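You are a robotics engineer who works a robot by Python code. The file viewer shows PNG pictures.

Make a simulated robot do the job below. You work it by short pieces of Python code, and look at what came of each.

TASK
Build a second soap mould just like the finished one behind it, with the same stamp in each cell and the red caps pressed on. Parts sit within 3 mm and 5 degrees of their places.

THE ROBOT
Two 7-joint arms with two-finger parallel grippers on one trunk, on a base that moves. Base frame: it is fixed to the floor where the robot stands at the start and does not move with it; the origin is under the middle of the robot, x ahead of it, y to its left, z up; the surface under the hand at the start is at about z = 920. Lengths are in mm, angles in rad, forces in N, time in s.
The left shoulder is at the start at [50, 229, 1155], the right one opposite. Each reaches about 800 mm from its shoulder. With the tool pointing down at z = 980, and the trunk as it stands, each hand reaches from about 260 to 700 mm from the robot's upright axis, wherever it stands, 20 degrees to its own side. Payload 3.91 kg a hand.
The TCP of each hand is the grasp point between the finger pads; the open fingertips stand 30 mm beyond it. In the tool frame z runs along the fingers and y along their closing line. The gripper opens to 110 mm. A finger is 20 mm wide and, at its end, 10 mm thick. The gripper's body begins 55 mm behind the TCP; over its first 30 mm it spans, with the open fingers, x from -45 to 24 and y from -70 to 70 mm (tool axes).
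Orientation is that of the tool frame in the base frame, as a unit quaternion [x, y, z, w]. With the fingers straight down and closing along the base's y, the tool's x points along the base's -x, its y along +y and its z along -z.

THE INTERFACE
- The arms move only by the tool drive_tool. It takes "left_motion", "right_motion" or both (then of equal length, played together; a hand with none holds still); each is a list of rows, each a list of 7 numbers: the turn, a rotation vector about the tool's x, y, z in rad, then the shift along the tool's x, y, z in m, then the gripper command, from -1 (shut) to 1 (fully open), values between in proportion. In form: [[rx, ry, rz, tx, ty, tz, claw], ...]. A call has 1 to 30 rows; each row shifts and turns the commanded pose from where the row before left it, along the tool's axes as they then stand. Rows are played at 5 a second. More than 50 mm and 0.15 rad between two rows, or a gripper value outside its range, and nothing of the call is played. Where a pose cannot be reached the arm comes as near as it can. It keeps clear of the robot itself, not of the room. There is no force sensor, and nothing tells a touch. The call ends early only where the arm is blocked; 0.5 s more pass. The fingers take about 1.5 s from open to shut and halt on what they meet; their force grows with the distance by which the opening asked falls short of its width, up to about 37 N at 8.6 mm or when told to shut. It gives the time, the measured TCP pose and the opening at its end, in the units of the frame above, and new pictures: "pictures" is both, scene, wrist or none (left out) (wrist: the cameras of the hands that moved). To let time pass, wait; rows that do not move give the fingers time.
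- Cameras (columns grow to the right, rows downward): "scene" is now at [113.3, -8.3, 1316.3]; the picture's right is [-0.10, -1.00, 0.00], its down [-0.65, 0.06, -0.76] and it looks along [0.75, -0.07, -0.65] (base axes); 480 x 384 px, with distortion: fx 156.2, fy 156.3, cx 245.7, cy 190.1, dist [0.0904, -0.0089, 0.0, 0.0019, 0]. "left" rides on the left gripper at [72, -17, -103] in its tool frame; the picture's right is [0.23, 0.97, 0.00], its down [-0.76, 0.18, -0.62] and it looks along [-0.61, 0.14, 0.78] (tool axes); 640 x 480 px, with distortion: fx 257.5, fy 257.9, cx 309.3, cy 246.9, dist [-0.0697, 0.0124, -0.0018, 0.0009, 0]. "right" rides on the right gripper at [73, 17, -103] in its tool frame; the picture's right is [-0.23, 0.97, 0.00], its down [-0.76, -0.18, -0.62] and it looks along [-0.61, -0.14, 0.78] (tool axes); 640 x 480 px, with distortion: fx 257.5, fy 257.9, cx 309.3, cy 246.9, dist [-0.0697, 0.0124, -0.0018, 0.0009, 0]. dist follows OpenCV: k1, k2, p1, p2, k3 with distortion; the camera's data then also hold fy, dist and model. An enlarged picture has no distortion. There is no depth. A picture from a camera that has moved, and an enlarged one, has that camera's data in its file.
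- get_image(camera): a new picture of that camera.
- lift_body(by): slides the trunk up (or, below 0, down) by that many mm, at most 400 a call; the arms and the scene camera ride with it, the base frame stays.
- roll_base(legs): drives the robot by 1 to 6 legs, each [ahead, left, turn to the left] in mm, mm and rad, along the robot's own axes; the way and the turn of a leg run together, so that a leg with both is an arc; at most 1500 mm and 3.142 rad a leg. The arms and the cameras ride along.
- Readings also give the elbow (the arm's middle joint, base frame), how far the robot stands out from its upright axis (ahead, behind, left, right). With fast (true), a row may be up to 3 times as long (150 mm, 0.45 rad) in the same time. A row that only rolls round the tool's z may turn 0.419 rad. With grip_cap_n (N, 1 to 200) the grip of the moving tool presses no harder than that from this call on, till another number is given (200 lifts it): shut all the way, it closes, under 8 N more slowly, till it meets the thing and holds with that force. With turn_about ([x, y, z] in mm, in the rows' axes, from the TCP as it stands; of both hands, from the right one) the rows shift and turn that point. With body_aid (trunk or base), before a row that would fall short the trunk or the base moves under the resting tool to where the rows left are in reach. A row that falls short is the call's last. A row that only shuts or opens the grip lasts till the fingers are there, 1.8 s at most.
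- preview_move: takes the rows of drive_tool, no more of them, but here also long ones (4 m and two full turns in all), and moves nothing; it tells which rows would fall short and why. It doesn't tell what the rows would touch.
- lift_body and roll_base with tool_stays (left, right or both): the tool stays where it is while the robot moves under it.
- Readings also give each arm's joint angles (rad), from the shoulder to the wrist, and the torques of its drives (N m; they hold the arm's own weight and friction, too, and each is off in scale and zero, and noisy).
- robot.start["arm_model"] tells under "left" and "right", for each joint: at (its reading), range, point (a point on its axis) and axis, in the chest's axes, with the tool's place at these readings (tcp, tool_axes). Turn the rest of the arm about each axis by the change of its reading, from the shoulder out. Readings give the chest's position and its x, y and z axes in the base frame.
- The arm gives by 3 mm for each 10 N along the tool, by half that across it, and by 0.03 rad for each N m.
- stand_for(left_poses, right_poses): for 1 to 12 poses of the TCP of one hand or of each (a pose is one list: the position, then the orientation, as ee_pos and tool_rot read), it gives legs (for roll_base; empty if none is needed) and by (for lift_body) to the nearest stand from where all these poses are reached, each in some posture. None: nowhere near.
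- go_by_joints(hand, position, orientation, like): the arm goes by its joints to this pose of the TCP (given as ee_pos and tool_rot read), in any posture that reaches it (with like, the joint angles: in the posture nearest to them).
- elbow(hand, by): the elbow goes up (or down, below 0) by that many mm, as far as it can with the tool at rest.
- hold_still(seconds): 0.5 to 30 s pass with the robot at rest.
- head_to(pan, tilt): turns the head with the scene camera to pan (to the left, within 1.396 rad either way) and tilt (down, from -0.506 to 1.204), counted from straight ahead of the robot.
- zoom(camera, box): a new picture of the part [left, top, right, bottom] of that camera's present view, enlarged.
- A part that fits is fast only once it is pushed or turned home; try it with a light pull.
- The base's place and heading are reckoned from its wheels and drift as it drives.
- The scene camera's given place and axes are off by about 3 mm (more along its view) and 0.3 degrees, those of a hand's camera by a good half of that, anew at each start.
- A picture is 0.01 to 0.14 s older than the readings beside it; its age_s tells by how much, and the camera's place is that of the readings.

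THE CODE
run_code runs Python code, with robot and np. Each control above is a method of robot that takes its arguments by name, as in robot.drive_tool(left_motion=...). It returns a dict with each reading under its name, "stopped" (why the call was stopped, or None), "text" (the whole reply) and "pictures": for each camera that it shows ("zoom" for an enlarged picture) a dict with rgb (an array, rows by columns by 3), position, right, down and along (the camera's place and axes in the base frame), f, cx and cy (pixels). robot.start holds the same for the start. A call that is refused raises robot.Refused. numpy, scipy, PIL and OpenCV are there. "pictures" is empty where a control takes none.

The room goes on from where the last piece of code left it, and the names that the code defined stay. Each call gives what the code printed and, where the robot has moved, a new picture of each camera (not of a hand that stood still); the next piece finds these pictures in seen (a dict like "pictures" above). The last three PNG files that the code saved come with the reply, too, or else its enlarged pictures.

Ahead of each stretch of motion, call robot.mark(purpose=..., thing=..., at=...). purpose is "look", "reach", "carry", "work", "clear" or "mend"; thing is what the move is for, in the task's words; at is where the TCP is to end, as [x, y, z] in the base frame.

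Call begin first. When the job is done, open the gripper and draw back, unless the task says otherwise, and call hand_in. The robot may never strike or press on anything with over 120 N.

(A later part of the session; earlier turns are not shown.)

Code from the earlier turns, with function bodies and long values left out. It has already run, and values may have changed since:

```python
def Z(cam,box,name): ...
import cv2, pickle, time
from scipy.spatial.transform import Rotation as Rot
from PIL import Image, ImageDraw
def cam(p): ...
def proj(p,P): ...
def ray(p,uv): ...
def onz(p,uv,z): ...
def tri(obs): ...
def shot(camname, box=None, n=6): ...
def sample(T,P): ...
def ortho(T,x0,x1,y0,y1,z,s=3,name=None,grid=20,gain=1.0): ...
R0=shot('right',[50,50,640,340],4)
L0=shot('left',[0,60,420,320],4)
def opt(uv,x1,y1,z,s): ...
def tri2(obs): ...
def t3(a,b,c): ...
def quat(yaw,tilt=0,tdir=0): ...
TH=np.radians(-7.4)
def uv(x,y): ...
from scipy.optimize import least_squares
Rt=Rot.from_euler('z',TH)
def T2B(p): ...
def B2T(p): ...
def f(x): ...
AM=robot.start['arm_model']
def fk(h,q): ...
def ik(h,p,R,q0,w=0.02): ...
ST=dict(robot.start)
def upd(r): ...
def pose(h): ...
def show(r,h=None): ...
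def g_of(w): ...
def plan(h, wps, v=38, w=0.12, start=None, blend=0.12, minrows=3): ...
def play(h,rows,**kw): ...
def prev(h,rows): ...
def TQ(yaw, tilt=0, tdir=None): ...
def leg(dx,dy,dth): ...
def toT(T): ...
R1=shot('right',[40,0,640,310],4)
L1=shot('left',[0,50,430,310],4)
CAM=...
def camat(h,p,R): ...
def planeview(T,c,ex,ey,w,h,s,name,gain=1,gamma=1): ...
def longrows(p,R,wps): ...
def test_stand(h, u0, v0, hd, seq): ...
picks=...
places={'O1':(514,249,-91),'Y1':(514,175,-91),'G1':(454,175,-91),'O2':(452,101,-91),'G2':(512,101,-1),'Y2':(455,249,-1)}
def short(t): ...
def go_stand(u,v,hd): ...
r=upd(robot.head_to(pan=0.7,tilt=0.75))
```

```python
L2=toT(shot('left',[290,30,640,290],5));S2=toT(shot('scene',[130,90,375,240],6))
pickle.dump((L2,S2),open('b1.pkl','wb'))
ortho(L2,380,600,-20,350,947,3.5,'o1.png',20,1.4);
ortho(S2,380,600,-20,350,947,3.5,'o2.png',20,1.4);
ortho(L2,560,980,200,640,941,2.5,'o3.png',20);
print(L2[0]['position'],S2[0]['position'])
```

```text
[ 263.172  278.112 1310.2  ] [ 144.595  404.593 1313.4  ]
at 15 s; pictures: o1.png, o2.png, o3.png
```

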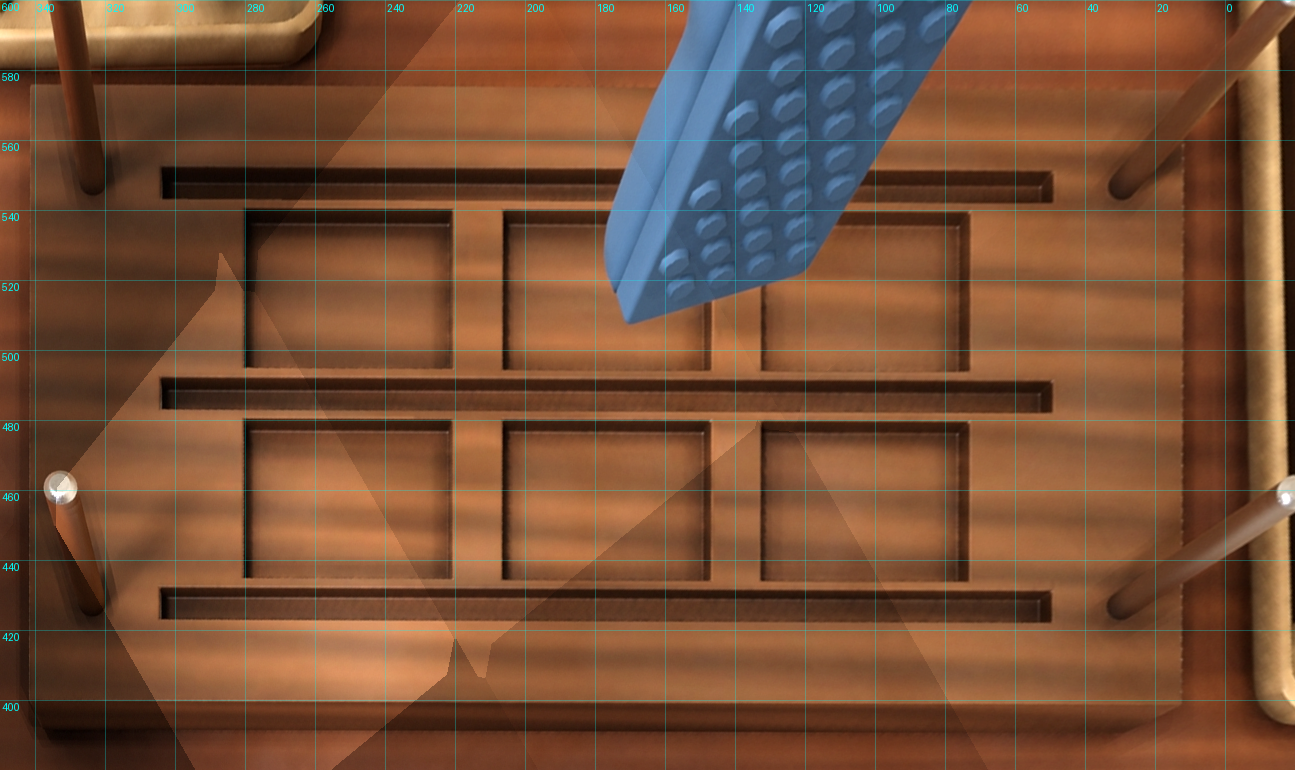

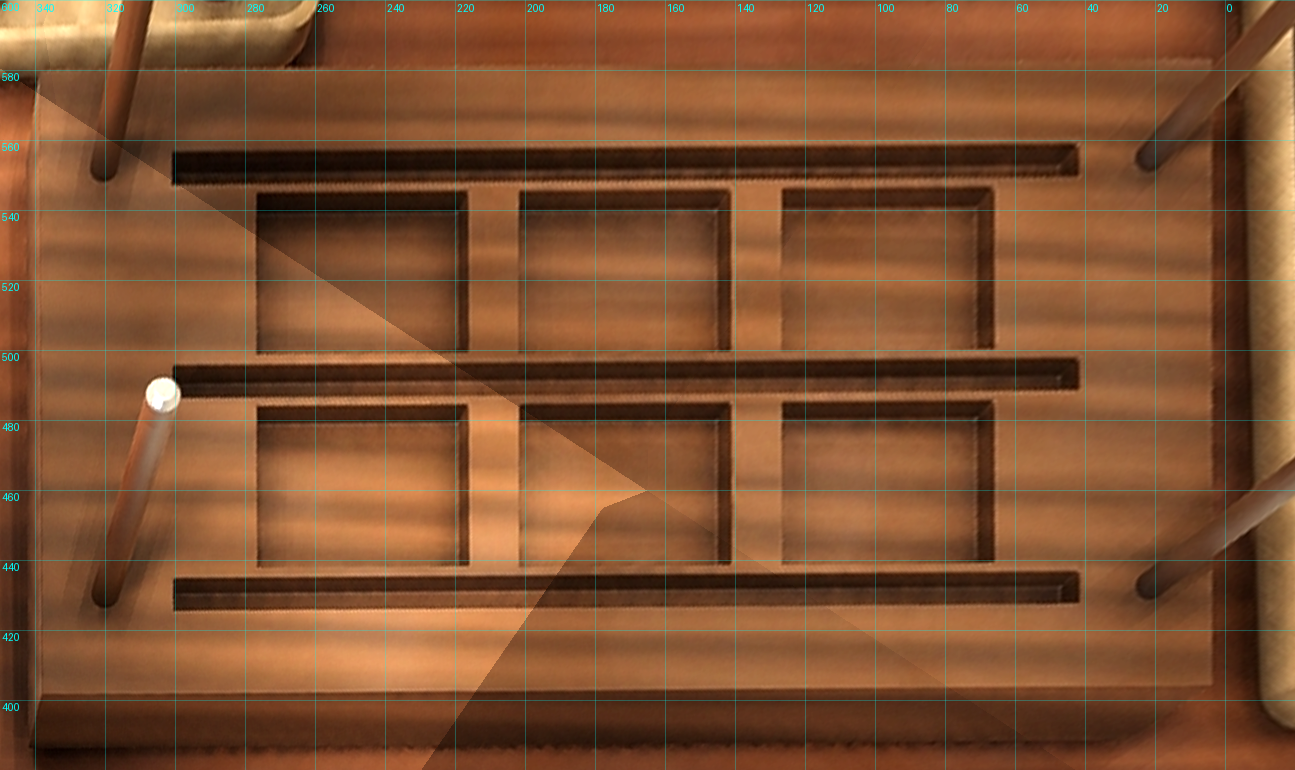

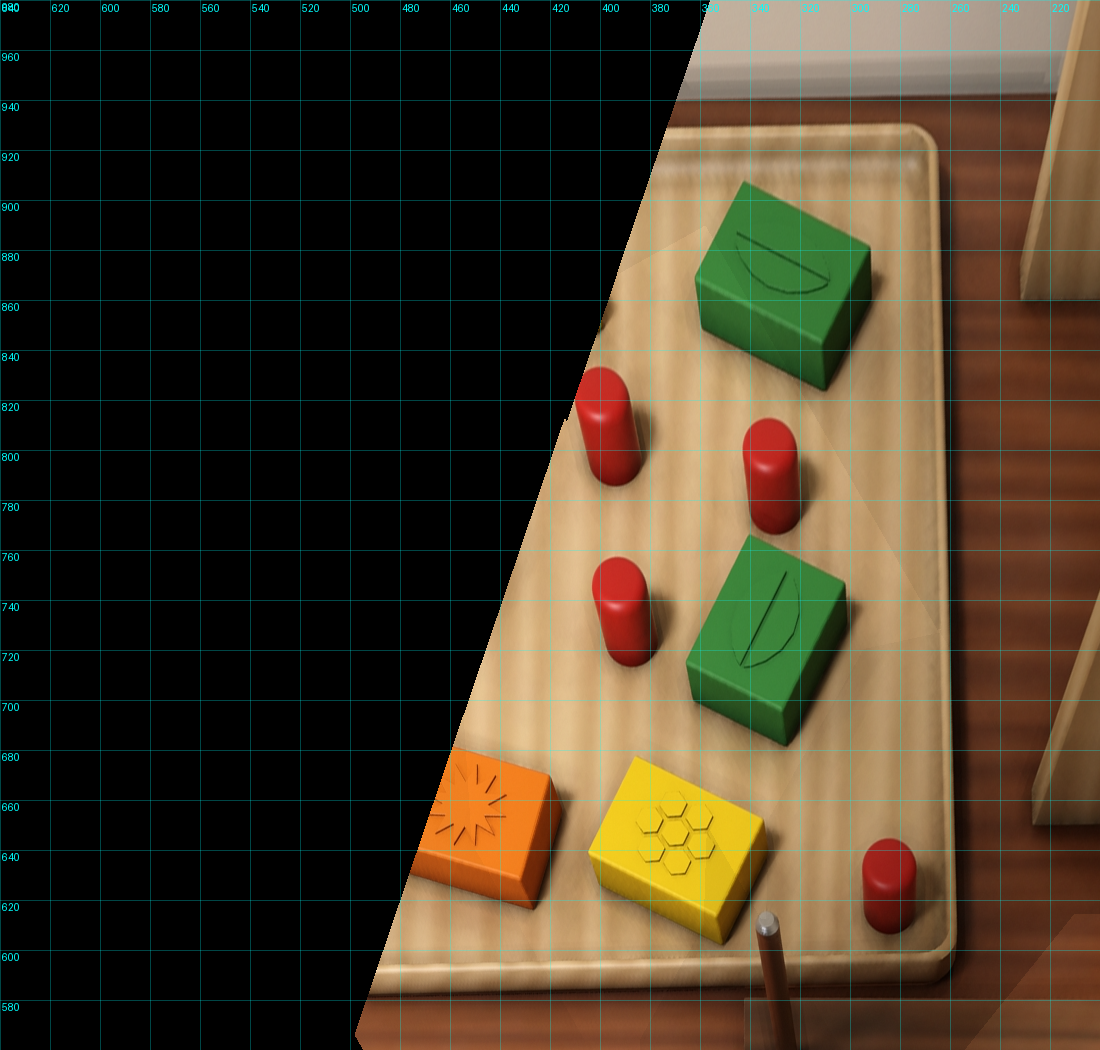

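```python
def grayc(p):
    if '_f' not in p: p['_f']=cv2.GaussianBlur(p['rgb'].astype(np.float32),(0,0),0.8)
    return p['_f']
def besttile(T,P):
    b=None;bm=3
    for p in T:
        if (P-p['position'])@p['along']<=0: continue
        u=proj(p,P);H,W=p['rgb'].shape[:2];m=min(u[0],W-1-u[0],u[1],H-1-u[1])
        if m>bm:b,bm=p,m
    return b
def edges(T,segs,rng,step=3.0,mask=None,minG=4):
    out=[];c=T[0]['position']
    for i,sg in enumerate(segs):
        P0,P1=np.array(sg[0],float),np.array(sg[1],float);pol=sg[3] if len(sg)>3 else 0
        L=np.linalg.norm(P1-P0);e=(P1-P0)/L;n=max(1,int(L/step))
        for t in (np.arange(n)+.5)/n:
            P=P0+t*(P1-P0);p=besttile(T,P)
            if p is None or (mask and not mask(P)): continue
            nn=np.cross(e,P-c);nn/=np.linalg.norm(nn)
            if len(sg)>2 and sg[2] is not None and nn@sg[2]<0: nn=-nn
            px=np.linalg.norm(P-c)/p['f'];ds=px*0.5;k=int(rng/ds)+3
            a=np.arange(-k,k+1)*ds;b=np.linspace(-1,1,7)*min(step,L)/2*.8
            G=P+a[:,None,None]*nn+b[None,:,None]*e
            u=proj(p,G).astype(np.float32);pr=cv2.remap(grayc(p),u[...,0],u[...,1],cv2.INTER_LINEAR,borderMode=cv2.BORDER_REPLICATE).mean(1)
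            g=np.gradient(pr,axis=0)*2
            m=np.linalg.norm(g,axis=1)/1.73 if pol==0 else (np.maximum(0,pol*g.mean(1)) if np.isscalar(pol) else np.maximum(0,g@np.array(pol,float)))
            j=int(np.argmax((m*np.exp(-.5*(a/rng/1.2)**2))[2:-2]))+2
            if m[j]<minG or m[j]<m[j-1] or m[j]<m[j+1]: continue
            o=(m[j-1]-m[j+1])/(2*(m[j-1]-2*m[j]+m[j+1])-1e-9)
            X=P+(a[j]+o*ds)*nn;out.append((i,c,X,m[j]))
    return out
def eres(E,segs):
    I=np.array([e[0] for e in E]);C=np.array([e[1] for e in E]);X=np.array([e[2] for e in E])
    A=np.array([s[0] for s in segs],float)[I]-C;B=np.array([s[1] for s in segs],float)[I]-C
    n=np.cross(A,B);n/=np.linalg.norm(n,axis=1)[:,None]
    return ((X-C)*n).sum(1)
def efit(Ts,model,x0,free,rngs=(3,1.2,.6),step=3.0,masks=None,minG=4,prior=None,quiet=False):
    x=np.array(x0,float);free=list(free)
    if isinstance(Ts[0],dict): Ts=[Ts]
    for rng in rngs:
        E=[]
        for k,T in enumerate(Ts): E+=edges(T,model(x),rng,step,masks[k] if masks else None,minG)
        def f(y):
            z=x.copy();z[free]=y;r=eres(E,model(z))
            return np.r_[r,(y-np.array(x0,float)[free])*(0.02 if prior is None else np.array(prior))]
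        s_=least_squares(f,x[free],loss='cauchy',f_scale=max(rng/5,.12));x[free]=s_.x
    r=eres(E,model(x))
    if not quiet: print('fit',x,'n',len(E),'med|r| %.3f'%np.median(abs(r)),'inl %.2f'%np.mean(abs(r)<.3))
    return x,E
def rect(c,yaw,la,lb,trim=1.5,pol=0):
    # la along the yaw direction (deg, from +u to +v)
    a=np.array([np.cos(np.radians(yaw)),np.sin(np.radians(yaw)),0]);b=np.array([-a[1],a[0],0]);c=np.array(c,float);S=[]
    for s_ in(1,-1):
        S.append((c+s_*b*lb/2-a*(la/2-trim),c+s_*b*lb/2+a*(la/2-trim),s_*b,pol))
        S.append((c+s_*a*la/2-b*(lb/2-trim),c+s_*a*la/2+b*(lb/2-trim),s_*a,pol))
    return S
def PL(x,du,dv,dz=0):
    return np.array(x[:3])+Rot.from_euler('z',x[3],degrees=True).apply([du,dv,dz])
def plate_model(x):
    # u,v,z,yaw,pocket u,pocket v,groove w,groove l,pitch u,pitch v
    S=[]
    for i in(-.5,.5):
        for j in(-1,0,1): S+=rect(PL(x,i*x[8],j*x[9]),x[3],x[4],x[5],pol=1)
    for i in(-1,0,1): S+=rect(PL(x,i*x[8],0),x[3],x[6],x[7],pol=1)
    return S
def overlay(T,segs,c,w,h,s,name,E=None,gain=1.3,yaw=0):
    ex=Rot.from_euler('z',yaw,degrees=True).apply([0,-1,0]);ey=Rot.from_euler('z',yaw,degrees=True).apply([1,0,0]);c=np.array(c,float)
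    im=planeview(T,c,ex,ey,w,h,s,None);im=np.ascontiguousarray(np.clip(im*gain,0,255).astype(np.uint8));C=T[0]['position']
    def pp(P):
        P=np.array(P,float);Q=C+(P-C)*(c[2]-C[2])/(P[2]-C[2])-c
        return (int(round((Q@ex+w/2)*s*16)),int(round((h/2-Q@ey)*s*16)))
    for sg in segs: cv2.line(im,pp(sg[0]),pp(sg[1]),(0,255,255),1,cv2.LINE_AA,4)
    for e in (E or []):
        if np.allclose(e[1],C): cv2.circle(im,pp(e[2]),20,(255,0,255),-1,cv2.LINE_AA,4)
    Image.fromarray(im).save(name)
xp,E=efit(L2,plate_model,[487.3,177,947,-.3,45.3,59.5,9.2,254.3,60,74],[0,1,2,3,4,5,6,7,8],rngs=(1.5,.8,.6))
xr,_=efit(toT(R1),plate_model,[484,174.5,947,-1.2,45.3,59.5,9.2,254.3,60,74],[0,1,2,3,4,5,6,7,8],rngs=(1.5,.8,.6))
overlay(L2,plate_model(xp),xp[:3],300,170,4,'o1.png',E)
zf1=Z('left',[150,145,257,225],'z1.png');zf2=Z('left',[360,190,467,270],'z2.png')
```

```text
fit [487.727 176.508 946.102  -0.259  45.996  59.772   9.225 255.161  60.17   74.   ] n 783 med|r| 0.031 inl 1.00
fit [483.931 174.974 945.302  -1.276  45.893  60.089   9.347 255.483  59.91   74.   ] n 884 med|r| 0.023 inl 1.00
at 15 s; pictures: o1.png, z1.png, z2.png
```

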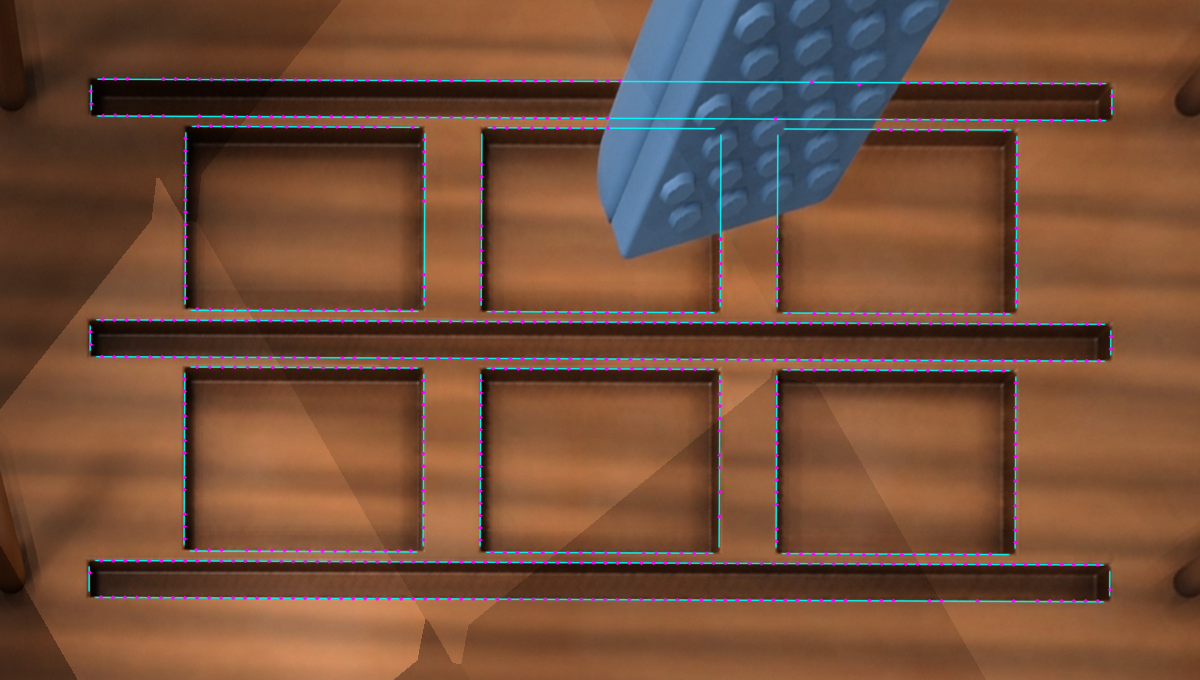

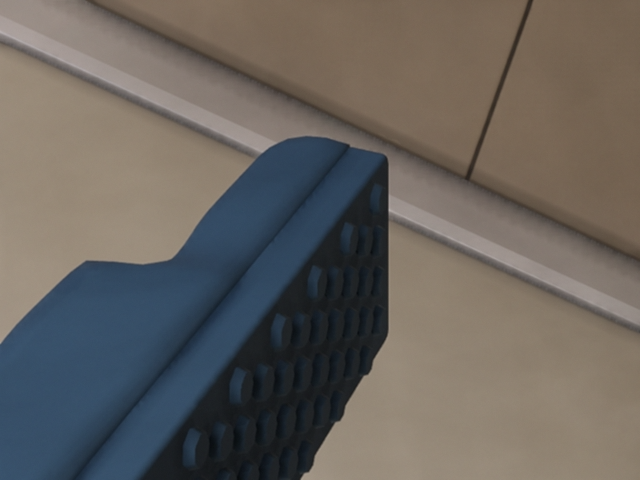

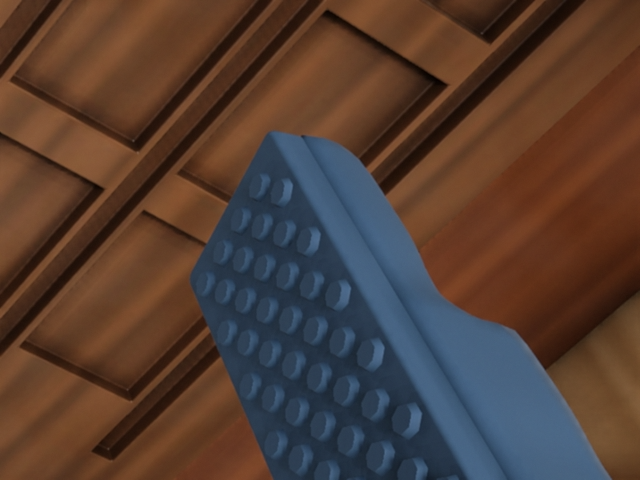

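```python
def intool(p,h):
    P,R=pose(h);q=dict(p);q['position']=R.inv().apply(p['position']-P)
    for k in('right','down','along'):q[k]=R.inv().apply(p[k])
    return q
a,b=intool(zf1,'left'),intool(zf2,'left');print(a['position'],a['right'],a['along'])
for zt in(28,30,32):
    print(zt,onz(a,np.array([(387,155),(389,333)]),zt).ravel(),onz(b,np.array([(271,131),(190,282)]),zt).ravel())
zr1=Z('right',[160,190,267,270],'z1.png');zr2=Z('right',[380,145,487,225],'z2.png')
def box_model(x):
    # u,v,ztop,yaw of long axis,long,short,height : top edges
    return rect(x[:3],x[3],x[4],x[5],trim=3)
STP={}
for k,x0 in {'Y1':[645.3,369,941,64,57,43],'G1':[731,333.5,941,-26,57,43],'G2':[875.5,326.5,941,63.5,57,43]}.items():
    STP[k],E=efit(L2,box_model,x0,[0,1,3,4,5],rngs=(2,1,.6))
overlay(L2,sum([box_model(x) for x in STP.values()],[]),[760,350,941],160,320,3.5,'o1.png',gain=1)
```

```text
[  71.964  -17.814 -102.533] [0.229 0.973 0.   ] [-0.605  0.142  0.783]
28 [ 10.35  -55.384  28.     -8.348 -55.181  28.   ] [10.187 55.237 28.    -9.231 55.327 28.   ]
30 [  9.406 -55.96   30.     -9.578 -55.753  30.   ] [  9.241  56.356  30.    -10.475  56.448  30.   ]
32 [  8.462 -56.536  32.    -10.809 -56.326  32.   ] [  8.294  57.476  32.    -11.719  57.569  32.   ]
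fit [645.586 369.904 941.     63.868  57.556  43.553] n 58 med|r| 0.019 inl 1.00
fit [731.051 334.091 941.    -26.211  57.789  43.433] n 58 med|r| 0.033 inl 1.00
fit [875.081 327.293 941.     63.121  57.442  44.233] n 57 med|r| 0.024 inl 1.00
at 15 s; pictures: z1.png, z2.png, o1.png
```

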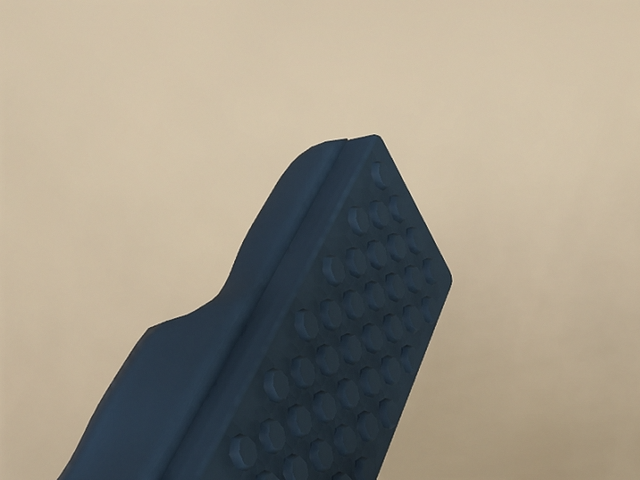

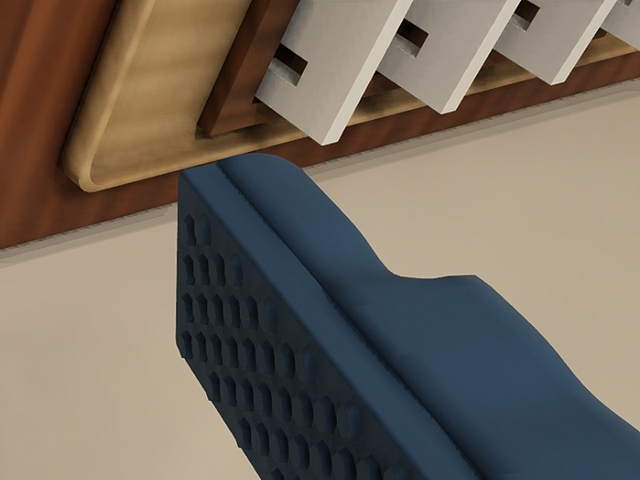

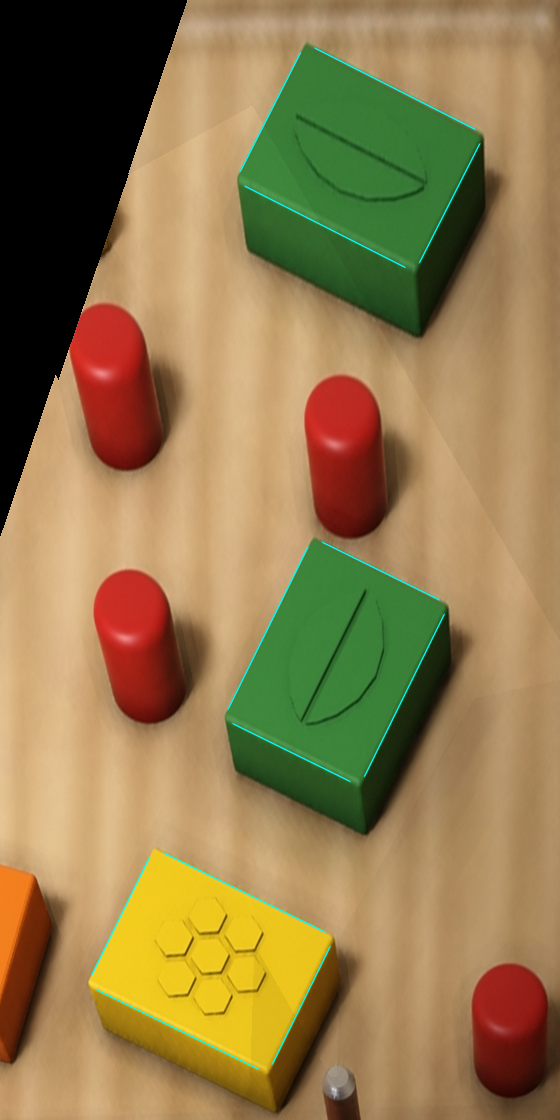

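```python
a,b=intool(zr1,'right'),intool(zr2,'right');print(a['position'],a['right'],a['along'])
for zt in(28,30,32):
    print(zt,onz(a,np.array([(378,133),(453,282)]),zt).ravel(),onz(b,np.array([(179,172),(176,343)]),zt).ravel())
def Rcam(p): 
    M=np.stack([p['right'],p['down'],p['along']],1);U,_,V=np.linalg.svd(M);return Rot.from_matrix(U@V)
def calib(views,h):
    Es=[];X=[]
    for T,x0 in views:
        x,E=efit(T,plate_model,x0+[46,60,9.3,255.3,60,74],[0,1,2,3],rngs=(4,2,1,.6));Es.append(E);X+=list(x[:4])
    Rct=Rcam(CAM[h])
    def f(y):
        out=[]
        for k,(T,_) in enumerate(views):
            Rtool=Rcam(T[0])*Rct.inv();dR=Rot.from_rotvec(Rtool.apply([y[0],y[1],0]))
            E=[(i,c,c+dR.apply(Xx-c),m) for i,c,Xx,m in Es[k][::2]]
            out.append(eres(E,plate_model(np.r_[y[7+4*k:11+4*k],y[2:7],74])))
        return np.concatenate(out)
    s_=least_squares(f,[0,0,46,60,9.3,255.3,60]+X,loss='cauchy',f_scale=.1,x_scale=[.002,.002]+[1]*(5+len(X)))
    print(np.degrees(s_.x[:2]),s_.x[2:7],s_.x[7:].reshape(-1,4),np.median(abs(s_.fun)));return s_.x
cl_=calib([(L2,[487.7,176.5,946,-.26]),(toT(L1),[481,173,946,-1.2]),(toT(L0),[481,173,946,-1.2])],'left')
cr_=calib([(toT(R1),[483.9,175,945.3,-1.27]),(toT(R0),[483.9,175,945.3,-1.27])],'right')
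```

```text
[  71.018   17.666 -103.153] [-0.229  0.973  0.   ] [-0.606 -0.142  0.782]
28 [  7.222 -50.201  28.    -12.05  -50.381  28.   ] [  6.745  58.274  28.    -11.696  58.221  28.   ]
30 [  6.25  -51.236  30.    -13.317 -51.419  30.   ] [  5.765  58.893  30.    -12.958  58.84   30.   ]
32 [  5.277 -52.271  32.    -14.584 -52.457  32.   ] [  4.785  59.512  32.    -14.219  59.458  32.   ]
fit [487.329 176.71  946.72   -0.259  46.     60.      9.3   255.3    60.     74.   ] n 720 med|r| 0.058 inl 0.97
fit [480.478 171.914 945.453  -1.291  46.     60.      9.3   255.3    60.     74.   ] n 710 med|r| 0.049 inl 0.99
fit [480.429 171.454 943.94   -1.685  46.     60.      9.3   255.3    60.     74.   ] n 550 med|r| 0.057 inl 0.97
[ 0.101 -0.16 ] [ 45.878  59.794   9.188 255.495  60.015] [[487.024 175.519 946.839  -0.153]
 [481.278 171.423 946.603  -1.253]
 [481.105 170.817 945.343  -1.634]] 0.02971726812047848
fit [484.057 175.125 944.9    -1.28   46.     60.      9.3   255.3    60.     74.   ] n 858 med|r| 0.031 inl 0.99
fit [484.403 172.446 944.868  -1.502  46.     60.      9.3   255.3    60.     74.   ] n 760 med|r| 0.045 inl 0.99
[0.038 0.066] [ 45.941  60.115   9.367 255.715  59.928] [[483.594 174.827 944.861  -1.267]
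 [484.02  172.116 944.545  -1.483]] 0.027164597864100415
at 15 s; pictures: none, as the robot has not moved
```

```python
def tpose(h):
    p,R=pose(h);return B2T(p),Rt.inv()*R
def Q(yaw,tilt=0,tdir=None): return quat(np.radians(yaw),np.radians(tilt),np.radians(yaw if tdir is None else tdir))
def planT(h,wps,start=None,**k):
    return plan(h,wps,start=start or tpose(h),**k)
def go(h,wps,purpose,thing,start=None,check=True,kw={},**k):
    rows=planT(h,wps,start,**k)
    if check:
        t=prev(h,rows)
        if not t.startswith('every'): raise RuntimeError(t)
    robot.mark(purpose=purpose,thing=thing,at=[float(x) for x in T2B(wps[-1][0])])
    r=play(h,rows,**kw);p,R=tpose(h)
    print('t',ST['time_s'],'rows',len(rows),'at',p,'err',p-np.array(wps[-1][0]),'rot err',np.degrees((R*wps[-1][1].inv()).as_rotvec()),'w',ST[h+'_width'],'elbow',B2T(ST[h+'_elbow']).round(),'q',ST[h+'_joint angles'],'chest z',ST['chest position'][2])
    return r
print(tpose('left')[0])
r=go('left',[([520,270,1140],Q(-88),85),([640,430,1060],Q(-103),62),([657,452,1015],Q(-105.6),58)],'reach','orange sun stamp')
```

```text
[ 301.025  214.154 1207.8  ]
Traceback (most recent call last):
  File "code22", line 17, in <module>
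    r=go('left',[([520,270,1140],Q(-88),85),([640,430,1060],Q(-103),62),([657,452,1015],Q(-105.6),58)],'reach','orange sun stamp')
  File "code22", line 11, in go
    if not t.startswith('every'): raise RuntimeError(t)
                                  ^^^^^^^^^^^^^^^^^^^^^
RuntimeError: left hand would fall short: row 9, 10, 11, 12, 13, 14, 15 (row 9: joint 1, 6 at its end (1 is at the shoulder); short by 29.0 mm and 0.035 rad; another posture of the arm reaches the last pose; with body_aid the robot looks for a place from which the rows are in reach)
at 15 s; pictures: scene
```

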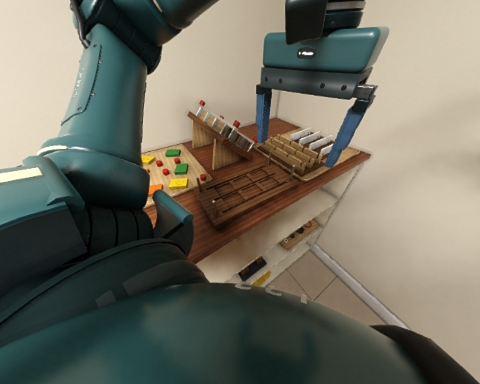

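```python
def chestT():
    c=B2T(ST['chest position']);return c,Rot.from_euler('z',ST['robot x, y, heading'][2]-TH)
def ik_sw(h,p,R,sw,q0,ch=None):
    c,Rc=ch or chestT();p=Rc.inv().apply(np.array(p)-c);R=Rc.inv()*R
    S=np.array(AM[h]['point'][1]);W=p-R.apply([0,0,190]);d=(W-S)/np.linalg.norm(W-S)
    up=np.array([0,0,1.])-d[2]*d;up/=np.linalg.norm(up);lf=np.cross(up,d)
    def f(q):
        a,b,pts=fk(h,q);e=pts[3]-S
        return np.r_[(a-p)/100,Rot.from_matrix(R.as_matrix().T@b).as_rotvec()*2,.5*(np.arctan2(e@lf,e@up)-np.radians(sw))]
    s_=least_squares(f,q0);q=s_.x;lo,hi=np.array(AM[h]['range']).T
    return q,np.minimum(q-lo,hi-q),np.linalg.norm(s_.fun),Rc.apply(fk(h,q)[2][3])+c
q0=np.array(ST['left_joint angles'])
for n,p,yw in(('O1',[657,452,1015],-105.6),('O2',[775,470,962],-25),('Y2',[875,438,962],-47),('G2',[875,327,962],-27),('backL',[517,250,980],-90),('frontL',[457,250,1060],0),('frontR',[457,102,980],-90)):
    print(n)
    q=q0.copy()
    for sw in(40,20,0,-20,-40):
        q,m,e,el=ik_sw('left',p,Q(yw),sw,q);print('  ',sw,q.round(2),'margin %.2f j%d'%(m.min(),m.argmin()+1),round(e,3),el.round())
```

```text
O1
   40 [ 0.41  2.45 -1.04  2.    2.25 -0.96 -0.98] margin 0.12 j2 0.0 [ 480.  633. 1368.]
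   20 [ 0.1   2.59 -1.06  2.    2.63 -0.76 -1.29] margin -0.03 j2 0.0 [ 466.  560. 1410.]
   0 [-0.19  2.73 -1.12  2.    3.14 -0.68 -1.72] margin -0.28 j5 0.0 [ 453.  477. 1425.]
   -20 [-0.48  2.84 -1.22  2.    3.65 -0.76 -2.16] margin -0.79 j5 0.0 [ 445.  393. 1410.]
   -40 [-0.76  2.93 -1.34  2.    4.03 -0.96 -2.46] margin -1.17 j5 0.0 [ 442.  319. 1368.]
O2
   40 [ 0.29  2.13 -1.07  1.49  2.28 -1.01  0.17] margin 0.44 j2 0.0 [ 552.  606. 1301.]
   20 [-0.06  2.25 -1.04  1.49  2.67 -0.86 -0.07] margin 0.19 j5 0.0 [ 549.  548. 1334.]
   0 [-0.36  2.36 -1.08  1.49  3.14 -0.8  -0.38] margin -0.28 j5 0.0 [ 545.  482. 1346.]
   -20 [-0.64  2.46 -1.15  1.49  3.61 -0.86 -0.7 ] margin -0.75 j5 0.0 [ 542.  417. 1334.]
   -40 [-0.91  2.55 -1.25  1.49  4.   -1.01 -0.93] margin -1.14 j5 0.0 [ 539.  359. 1301.]
Y2
   40 [-0.4   1.89 -0.41  0.8   2.4  -1.26 -0.45] margin 0.46 j5 0.0 [ 600.  530. 1230.]
   20 [-0.57  2.01 -0.58  0.8   2.76 -1.18 -0.57] margin 0.10 j5 0.0 [ 597.  500. 1248.]
   0 [-0.75  2.11 -0.75  0.8   3.14 -1.16 -0.72] margin -0.28 j5 0.0 [ 594.  466. 1254.]
   -20 [-0.93  2.2  -0.92  0.8   3.52 -1.18 -0.87] margin -0.66 j5 0.0 [ 590.  432. 1248.]
   -40 [-1.11  2.27 -1.1   0.8   3.88 -1.26 -0.99] margin -1.02 j5 0.0 [ 587.  402. 1230.]
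G2
   40 [ 2.04  1.12 -2.86  0.54  2.42 -1.36 -0.01] margin -0.29 j3 0.0 [ 604.  448. 1201.]
   20 [ 2.06  1.03 -3.21  0.54  2.78 -1.31 -0.09] margin -0.65 j3 0.0 [ 599.  430. 1211.]
   0 [ 2.03  0.95 -3.52  0.54  3.14 -1.29 -0.19] margin -0.95 j3 0.0 [ 593.  410. 1215.]
   -20 [ 1.95  0.87 -3.8   0.54  3.5  -1.31 -0.28] margin -1.23 j3 0.0 [ 587.  389. 1211.]
   -40 [ 1.86  0.8  -4.06  0.54  3.86 -1.36 -0.37] margin -1.50 j3 0.0 [ 582.  372. 1201.]
backL
   40 [ 2.86  0.78 -3.25  2.14  2.12 -0.85  0.14] margin -0.68 j3 0.0 [ 533.  482. 1360.]
   20 [ 2.8   0.48 -3.39  2.14  2.51 -0.62 -0.17] margin -0.82 j3 0.0 [ 474.  432. 1405.]
   0 [ 2.7   0.2  -3.53  2.14  3.14 -0.52 -0.72] margin -0.97 j3 0.0 [ 407.  375. 1420.]
   -20 [ 2.56 -0.07 -3.7   2.14  3.77 -0.62 -1.28] margin -1.13 j3 0.0 [ 341.  316. 1405.]
   -40 [ 2.37 -0.31 -3.91  2.14  4.17 -0.85 -1.59] margin -1.35 j3 0.0 [ 285.  263. 1360.]
frontL
   40 [ 3.05  0.66 -3.11  2.22  2.34 -1.01  1.77] margin -0.54 j3 0.0 [ 493.  509. 1398.]
   20 [ 3.04  0.35 -3.26  2.22  2.68 -0.82  1.44] margin -0.70 j3 0.0 [ 419.  478. 1442.]
   0 [ 2.98  0.05 -3.42  2.22  3.14 -0.75  1.  ] margin -0.85 j3 0.0 [ 340.  434. 1457.]
   -20 [ 2.87 -0.24 -3.59  2.22  3.6  -0.82  0.56] margin -1.03 j3 0.0 [ 266.  381. 1442.]
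   -40 [ 2.69 -0.5  -3.82  2.22  3.95 -1.01  0.24] margin -1.26 j3 0.0 [ 207.  326. 1398.]
frontR
   40 [ 2.36  0.57 -2.71  1.74  2.24 -0.96  0.28] margin -0.14 j3 0.0 [ 511.  350. 1331.]
   20 [ 2.45  0.32 -2.98  1.74  2.64 -0.79  0.01] margin -0.41 j3 0.0 [ 449.  327. 1370.]
   0 [ 2.46  0.06 -3.21  1.74  3.14 -0.72 -0.38] margin -0.65 j3 0.0 [ 379.  299. 1383.]
   -20 [ 2.41 -0.2  -3.45  1.74  3.65 -0.79 -0.76] margin -0.88 j3 0.0 [ 309.  271. 1370.]
   -40 [ 2.3  -0.44 -3.71  1.74  4.04 -0.96 -1.03] margin -1.18 j5 0.0 [ 248.  245. 1331.]
at 15 s; pictures: none, as the robot has not moved
```

```python
for via in ([([470,200,1075],Q(-85),85),([620,380,1065],Q(-100),62)],[([560,200,1100],Q(-85),85),([650,400,1055],Q(-100),62)],[([430,210,1065],Q(-82),85),([580,330,1062],Q(-95),62)]):
    rows=planT('left',via+[([657,452,1015],Q(-105.6),58)]);print(len(rows),short(prev('left',rows)))
for n,p,yw in(('O1',[657,452,1015],-105.6),('O2',[775,470,962],-25),('Y2',[875,438,962],-47),('G2',[875,327,962],-27),('backL',[517,250,980],-90),('frontL',[457,250,1060],0),('frontR',[457,102,980],-90)):
    print(n)
    for sw in(75,90,105):
        q,m,e,el=ik_sw('left',p,Q(yw),sw,np.array([1.57,1.5,-1.57,1.8,1.57,-1.57,0]));print('  ',sw,q.round(2),'margin %.2f j%d'%(m.min(),m.argmin()+1),round(e,3),el.round())
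qa=np.array(ST['left_joint angles']);qb=ik_sw('left',[657,452,1015],Q(-105.6),85,np.array([1.57,2,-1.57,1.8,1.57,-1.57,0]))[0]
c,Rc=chestT()
for t in np.linspace(0,1,11):
    a,b,pts=fk('left',qa+(qb-qa)*t);print((Rc.apply(a)+c).round(),Rc.apply(b[:,2]).round(2),(Rc.apply(pts[3])+c).round())
```

```text
16 every row is in reach
17 every row is in reach
16 every row is in reach
O1
   75 [ 1.07  2.21 -1.18  2.    1.83 -1.42 -0.73] margin 0.35 j2 0.0 [ 507.  710. 1244.]
   90 [ 1.43  2.15 -1.34  2.    1.69 -1.64 -0.69] margin 0.36 j6 0.0 [ 517.  717. 1181.]
   105 [ 1.83  2.12 -1.53  2.    1.56 -1.87 -0.68] margin 0.14 j6 0.0 [ 525.  707. 1118.]
O2
   75 [ 1.13  1.98 -1.36  1.49  1.76 -1.39  0.36] margin 0.59 j2 0.0 [ 554.  668. 1203.]
   90 [ 1.58  1.96 -1.59  1.49  1.57 -1.57  0.38] margin 0.44 j6 0.0 [ 555.  674. 1153.]
   105 [ 2.03  1.98 -1.8   1.49  1.37 -1.75  0.36] margin 0.26 j6 0.0 [ 554.  668. 1104.]
Y2
   75 [ 3.06  1.48 -3.3   0.8   1.81 -1.46 -0.33] margin -0.74 j3 0.0 [ 603.  563. 1179.]
   90 [ 2.39  1.58 -2.4   0.8   1.57 -1.57 -0.31] margin 0.17 j3 0.0 [ 603.  566. 1153.]
   105 [ 0.08  1.47  0.16  0.8   1.33 -1.67 -0.33] margin 0.34 j6 0.0 [ 603.  563. 1127.]
G2
   75 [ 4.91  1.9  -5.15  0.54  1.82 -1.5   0.08] margin -2.59 j3 0.0 [ 610.  467. 1169.]
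   90 [ 1.56  1.26 -1.56  0.54  1.57 -1.57  0.09] margin 0.44 j6 0.0 [ 610.  469. 1153.]
   105 [-1.8   1.9   2.04  0.54  1.32 -1.64  0.08] margin -0.65 j1 0.0 [ 609.  467. 1137.]
backL
   75 [ 2.77  1.3  -2.85  2.14  1.73 -1.36  0.35] margin -0.29 j3 0.0 [ 600.  533. 1230.]
   90 [ 1.82  1.47 -1.77  2.14  1.61 -1.59  0.38] margin 0.37 j4 0.0 [ 608.  536. 1163.]
   105 [-2.62  1.8   2.78  2.14  1.49 -1.82  0.37] margin -1.47 j1 0.0 [ 604.  528. 1096.]
frontL
   75 [-0.34  1.97  0.53  2.22  1.97 -1.48  2.08] margin 0.29 j4 0.0 [ 588.  520. 1271.]
   90 [ 2.23  1.33 -1.94  2.22  1.86 -1.7   2.16] margin 0.29 j4 0.0 [ 607.  507. 1206.]
   105 [ 4.45  1.85 -4.05  2.22  1.76 -1.93  2.22] margin -1.49 j3 0.0 [ 611.  484. 1140.]
frontR
   75 [ 1.93  0.9  -2.    1.74  1.77 -1.39  0.49] margin 0.56 j3 0.0 [ 578.  372. 1220.]
   90 [ 1.61  0.94 -1.58  1.74  1.6  -1.59  0.51] margin 0.41 j6 0.0 [ 586.  373. 1163.]
   105 [ 1.29  0.9  -1.15  1.74  1.43 -1.8   0.5 ] margin 0.21 j6 0.0 [ 580.  369. 1106.]
[ 300.  213. 1206.] [-0. -0. -1.] [ 541.  368. 1305.]
[ 336.  203. 1190.] [-0.1  -0.01 -0.99] [ 568.  389. 1271.]
[ 375.  199. 1170.] [-0.19 -0.04 -0.98] [ 589.  417. 1239.]
[ 416.  201. 1145.] [-0.24 -0.07 -0.97] [ 603.  451. 1210.]
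[ 457.  211. 1119.] [-0.27 -0.1  -0.96] [ 610.  489. 1186.]
[ 498.  231. 1091.] [-0.28 -0.12 -0.95] [ 609.  530. 1169.]
[ 537.  259. 1065.] [-0.26 -0.14 -0.96] [ 601.  573. 1160.]
[ 574.  296. 1042.] [-0.21 -0.14 -0.97] [ 587.  615. 1159.]
[ 607.  342. 1025.] [-0.15 -0.12 -0.98] [ 568.  654. 1166.]
[ 635.  395. 1015.] [-0.08 -0.07 -0.99] [ 543.  688. 1181.]
[ 657.  452. 1015.] [-0. -0. -1.] [ 514.  716. 1202.]
at 15 s; pictures: scene
```

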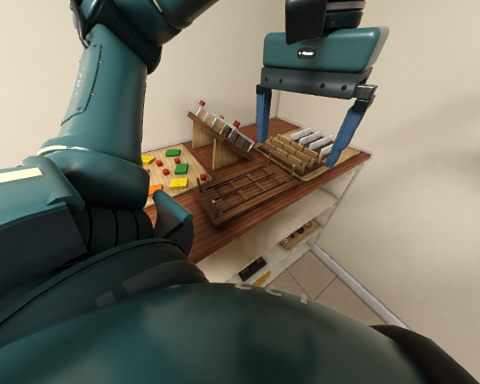

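```python
r=go('left',[([440,210,1072],Q(-82),85),([590,345,1068],Q(-96),62),([657,452,1015],Q(-105.6),58)],'reach','orange sun stamp')
```

```text
t 19.1 rows 16 at [ 656.801  453.974 1010.3  ] err [-0.199  1.974 -4.7  ] rot err [-0.138  0.335 -0.001] w 58.5 elbow [ 520.  718. 1144.] q [1.644, 2.129, -1.449, 2.004, 1.618, -1.756, -0.686] chest z 1154.3
at 19 s; pictures: scene, left
```

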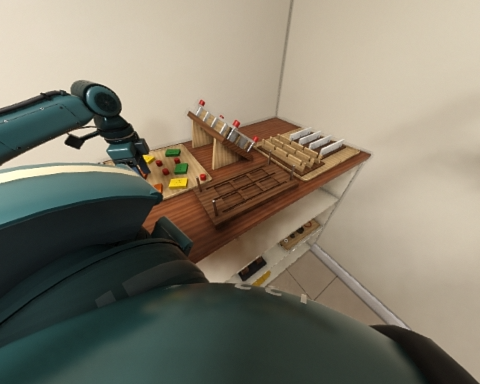

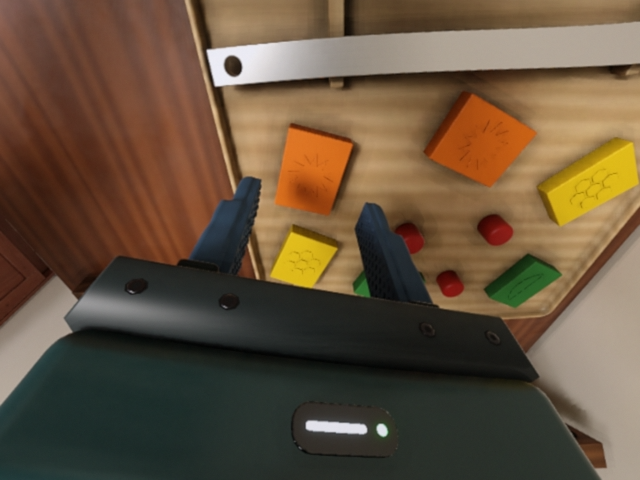

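```python
CC={'left':dict(r=np.array([cl_[0],cl_[1],0]),d=np.zeros(3),c=np.array([72.7,-16.7,-103.3])),'right':dict(r=np.array([cr_[0],cr_[1],0]),d=np.zeros(3),c=np.array([72.4,18.15,-104.]))}
CAM['left'].update(right=np.array([.229,.973,0]),along=np.array([-.605,.142,.783]));CAM['right'].update(right=np.array([-.228,.974,0]),along=np.array([-.607,-.142,.782]))
for h in CAM: CAM[h]['down']=np.cross(CAM[h]['along'],CAM[h]['right'])
def fix(T,h):
    out=[]
    for p in (T if isinstance(T,list) else [T]):
        Rtool=Rcam(p)*Rcam(CAM[h]).inv();dR=Rot.from_rotvec(Rtool.apply(CC[h]['r']));q=dict(p)
        M=(dR*Rcam(p)).as_matrix();q['right'],q['down'],q['along']=M.T
        q['position']=p['position']+Rtool.apply(CC[h]['d']);q['R']=Rtool;q['P']=p['position']-Rtool.apply(CC[h]['c']);out.append(q)
    return out if isinstance(T,list) else out[0]
def totool(T):
    out=[]
    for p in (T if isinstance(T,list) else [T]):
        q=dict(p);q['position']=p['R'].inv().apply(p['position']-p['P'])
        for k in('right','down','along'):q[k]=p['R'].inv().apply(p[k])
        out.append(q)
    return out if isinstance(T,list) else out[0]
L3raw=toT(shot('left',[190,20,640,310],4));L3=fix(L3raw,'left');L2f=fix(L2,'left')
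print('cam tcp',L3[0]['P'],'read',tpose('left')[0],np.degrees((L3[0]['R']*tpose('left')[1].inv()).as_rotvec()),'before',L2f[0]['P'])
zf3=Z('left',[200,155,307,235],'z1.png');zf4=Z('left',[320,180,427,260],'z2.png')
ortho(L3,580,930,290,570,941,3.5,'o1.png',20);
```

```text
cam tcp [ 656.88   454.315 1011.005] read [ 656.801  453.974 1010.3  ] [ 0.146 -0.117 -0.042] before [ 300.15   213.08  1207.057]
at 19 s; pictures: z1.png, z2.png, o1.png
```

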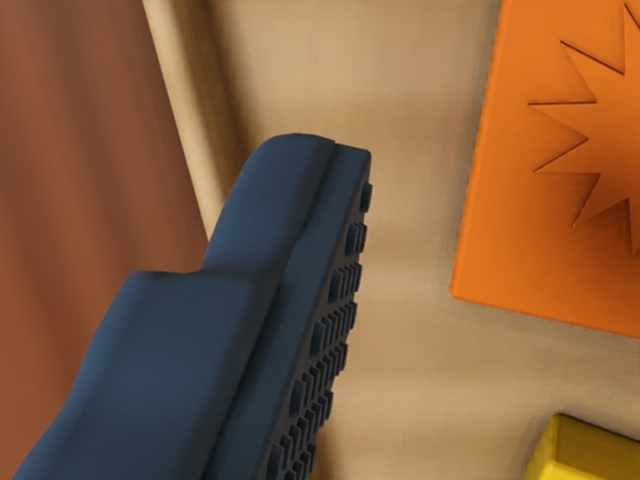

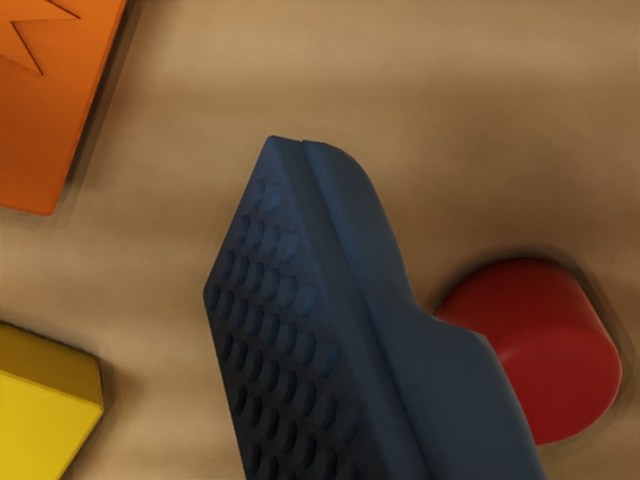

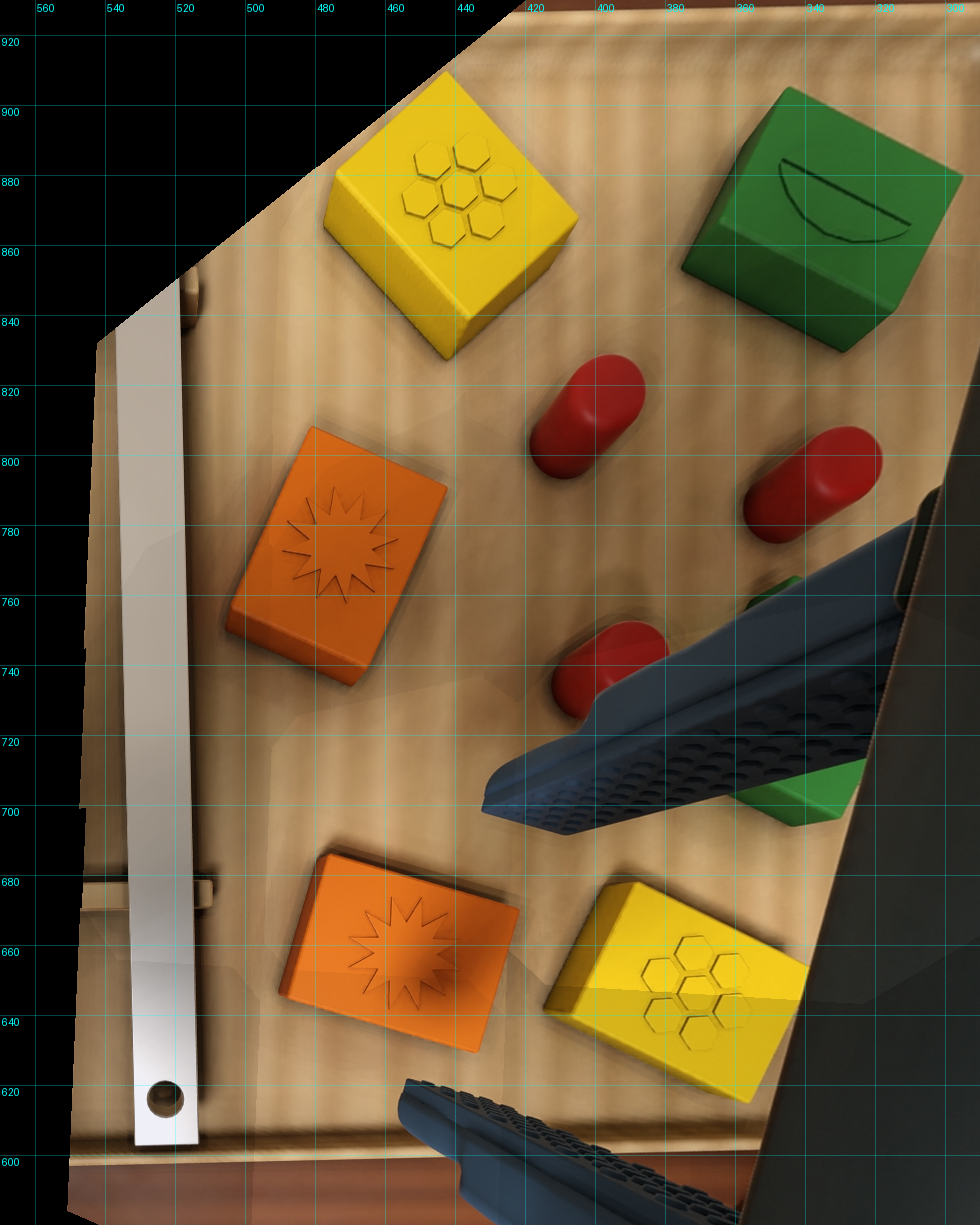

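```python
def fing(z,uvs,zt,h): return onz(totool(fix(z,h)),np.array(uvs,float),zt)
for zt in(27,28,29,30):
    A=fing(zf1,[(387,155),(389,333)],zt,'left');B=fing(zf2,[(271,131),(190,282)],zt,'left')
    C=fing(zf3,[(371,151)],zt,'left');D=fing(zf4,[(272,135),(203,293)],zt,'left')
    print(zt,'open',A[:,:2].ravel(),B[:,:2].ravel(),'58',C[:,:2].ravel(),D[:,:2].ravel(),'dw',(B[0,1]-A[0,1])-(D[0,1]-C[0,1]))
print(109.85-ST['left_width'])
for k,x0 in {'Y1':[645.3,369,941,64,57.5,43.5],'G2':[873.5,327,941,63.5,57.5,43.5]}.items():
    efit([L2f,L3],box_model,x0,[0,1,2,3,4,5],rngs=(3,1,.6))
for k,x0 in {'O1':[657.6,455,941,74,57.5,43.5],'O2':[773,473,941,-25,57.5,43.5],'Y2':[874,439,941,42.5,57.5,43.5],'Y1':[645.3,370,941,64,57.5,43.5]}.items():
    STP[k],E=efit(L3,box_model,x0,[0,1,3,4,5],rngs=(2,1,.6))
xp,E=efit(L2f,plate_model,[487,175.5,946.8,-.15,45.9,59.9,9.25,255.5,60,74],[0,1,2,3],rngs=(1.5,.8,.6))
```

```text
27 open [ 10.774 -54.449  -7.946 -54.256] [10.717 56.041 -8.7   56.159] 58 [ 10.752 -28.968] [10.825 30.781 -8.255 30.501] dw 50.74068872900042
28 open [ 10.299 -54.739  -8.565 -54.544] [10.241 56.599 -9.324 56.718] 58 [ 10.277 -29.062] [10.35  31.146 -8.877 30.864] dw 51.13010307074255
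29 open [  9.824 -55.028  -9.184 -54.833] [ 9.765 57.157 -9.949 57.277] 58 [  9.801 -29.156] [ 9.875 31.51  -9.498 31.226] dw 51.5195174124847
30 open [  9.349 -55.318  -9.803 -55.121] [  9.29   57.716 -10.574  57.836] 58 [  9.326 -29.25 ] [  9.4    31.875 -10.119  31.588] dw 51.90893175422683
51.349999999999994
fit [644.843 368.629 940.806  63.935  57.365  43.417] n 89 med|r| 0.043 inl 0.98
fit [877.585 326.326 938.649  63.245  57.554  44.468] n 84 med|r| 0.029 inl 0.94
fit [657.708 454.886 941.     73.71   57.136  43.328] n 58 med|r| 0.010 inl 1.00
fit [773.696 473.306 941.    -24.136  57.324  43.315] n 58 med|r| 0.013 inl 1.00
fit [874.142 439.517 941.     42.368  57.274  43.665] n 58 med|r| 0.010 inl 1.00
fit [645.934 371.079 941.     63.797  59.897  43.228] n 47 med|r| 0.018 inl 0.96
fit [487.024 175.513 946.854  -0.154  45.9    59.9     9.25  255.5    60.     74.   ] n 764 med|r| 0.039 inl 1.00
at 19 s; pictures: none, as the robot has not moved
```

```python
CC['left']['d']=np.array([-.25,-1.15,1.2])
L3=fix(L3raw,'left');L2f=fix(L2,'left')
efit([L2f,L3],box_model,[645.3,369,940,64,57.4,43.4],[0,1,2,3,4,5],rngs=(3,1,.6))
xp,E=efit(L2f,plate_model,xp,[0,1,2,3],rngs=(1.5,.8,.6))
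def vis_bottom(x,C):
    c=np.array(x[:3])-[0,0,x[6]]
    return [s_ for s_ in rect(c,x[3],x[4],x[5],trim=4) if (C-s_[0])@s_[2]>8]
for k in('O1','O2','Y2'):
    x0=np.r_[STP[k][:6],14];x0[2]=940;x0[4:6]=57.3,43.3
    STP[k],E=efit(L3,lambda x:box_model(x)+vis_bottom(x,L3[0]['position']),x0,[0,1,2,3,6],rngs=(2,1,.6))
def floor_model(x):
    S=[]
    for i in(-.5,.5):
        for j in(-1,0,1): S+=[s_[:3] for s_ in rect(PL(xp,i*60,j*74,-x[0]),xp[3],46,60,trim=5) if s_[2][0]>.9]
    return S
def gfloor(x):
    return [s_[:3] for i in(-1,0,1) for s_ in rect(PL(xp,i*60,0,-x[0]),xp[3],9.25,255,trim=8) if s_[2][0]>.9]
efit(L2f,floor_model,[5],[0],rngs=(1,.6));efit(L2f,gfloor,[6],[0],rngs=(1,.6))
overlay(L2f,floor_model([5])+gfloor([6]),PL(xp,0,60),140,150,7,'o1.png',gain=1.8)
```

```text
fit [643.019 367.889 940.35   63.966  57.246  43.265] n 88 med|r| 0.055 inl 0.99
fit [485.993 174.949 945.66   -0.154  45.9    59.9     9.25  255.5    60.     74.   ] n 767 med|r| 0.039 inl 1.00
fit [656.52  454.872 939.618  73.709  57.3    43.3    11.924] n 65 med|r| 0.033 inl 1.00
fit [772.473 473.397 939.871 -24.141  57.3    43.3    12.092] n 69 med|r| 0.014 inl 1.00
Traceback (most recent call last):
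  File "code28", line 11, in <module>
    STP[k],E=efit(L3,lambda x:box_model(x)+vis_bottom(x,L3[0]['position']),x0,[0,1,2,3,6],rngs=(2,1,.6))
             ~~~~^^^^^^^^^^^^^^^^^^^^^^^^^^^^^^^^^^^^^^^^^^^^^^^^^^^^^^^^^^^^^^^^^^^^^^^^^^^^^^^^^^^^^^^
  File "code19", line 47, in efit
    s_=least_squares(f,x[free],loss='cauchy',f_scale=max(rng/5,.12));x[free]=s_.x
  File "code19", line 45, in f
    z=x.copy();z[free]=y;r=eres(E,model(z))
                           ~~~~^^^^^^^^^^^^
  File "code19", line 35, in eres
    A=np.array([s[0] for s in segs],float)[I]-C;B=np.array([s[1] for s in segs],float)[I]-C
      ~~~~~~~~~~~~~~~~~~~~~~~~~~~~~~~~~~~~^^^
IndexError: index 5 is out of bounds for axis 0 with size 5
at 19 s; pictures: none, as the robot has not moved
```

```python
x0=np.r_[STP['Y2'][:6]];x0[2]=940;x0[4:6]=57.3,43.3
STP['Y2'],E=efit(L3,box_model,x0,[0,1,3],rngs=(2,1,.6))
def floor_model(x):
    S=[]
    for i in(-.5,.5):
        for j in(-1,0,1): S+=[s_[:3] for s_ in rect(PL(xp,i*60,j*74,-x[0]),xp[3],46,60,trim=5) if s_[2][0]>.9]
    return S
def gfloor(x):
    return [s_[:3] for i in(-1,0,1) for s_ in rect(PL(xp,i*60,0,-x[0]),xp[3],9.25,255,trim=8) if s_[2][0]>.9]
a,_=efit(L2f,floor_model,[5],[0],rngs=(1,.6),minG=1.5);b,_=efit(L2f,gfloor,[6],[0],rngs=(1,.6),minG=1.5)
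overlay(L2f,floor_model(a)+gfloor(b),PL(xp,0,60),140,150,6,'o1.png',gain=1.8)
x=STP['O2'];overlay(L3,box_model(x)+vis_bottom(x,L3[0]['position']),x[:3],100,100,8,'o2.png',gain=1.2)
```

```text
fit [872.727 439.689 940.     42.346  57.3    43.3  ] n 52 med|r| 0.066 inl 1.00
fit [5.549] n 66 med|r| 0.051 inl 0.98
fit [5.54] n 212 med|r| 0.042 inl 1.00
at 19 s; pictures: o1.png, o2.png
```

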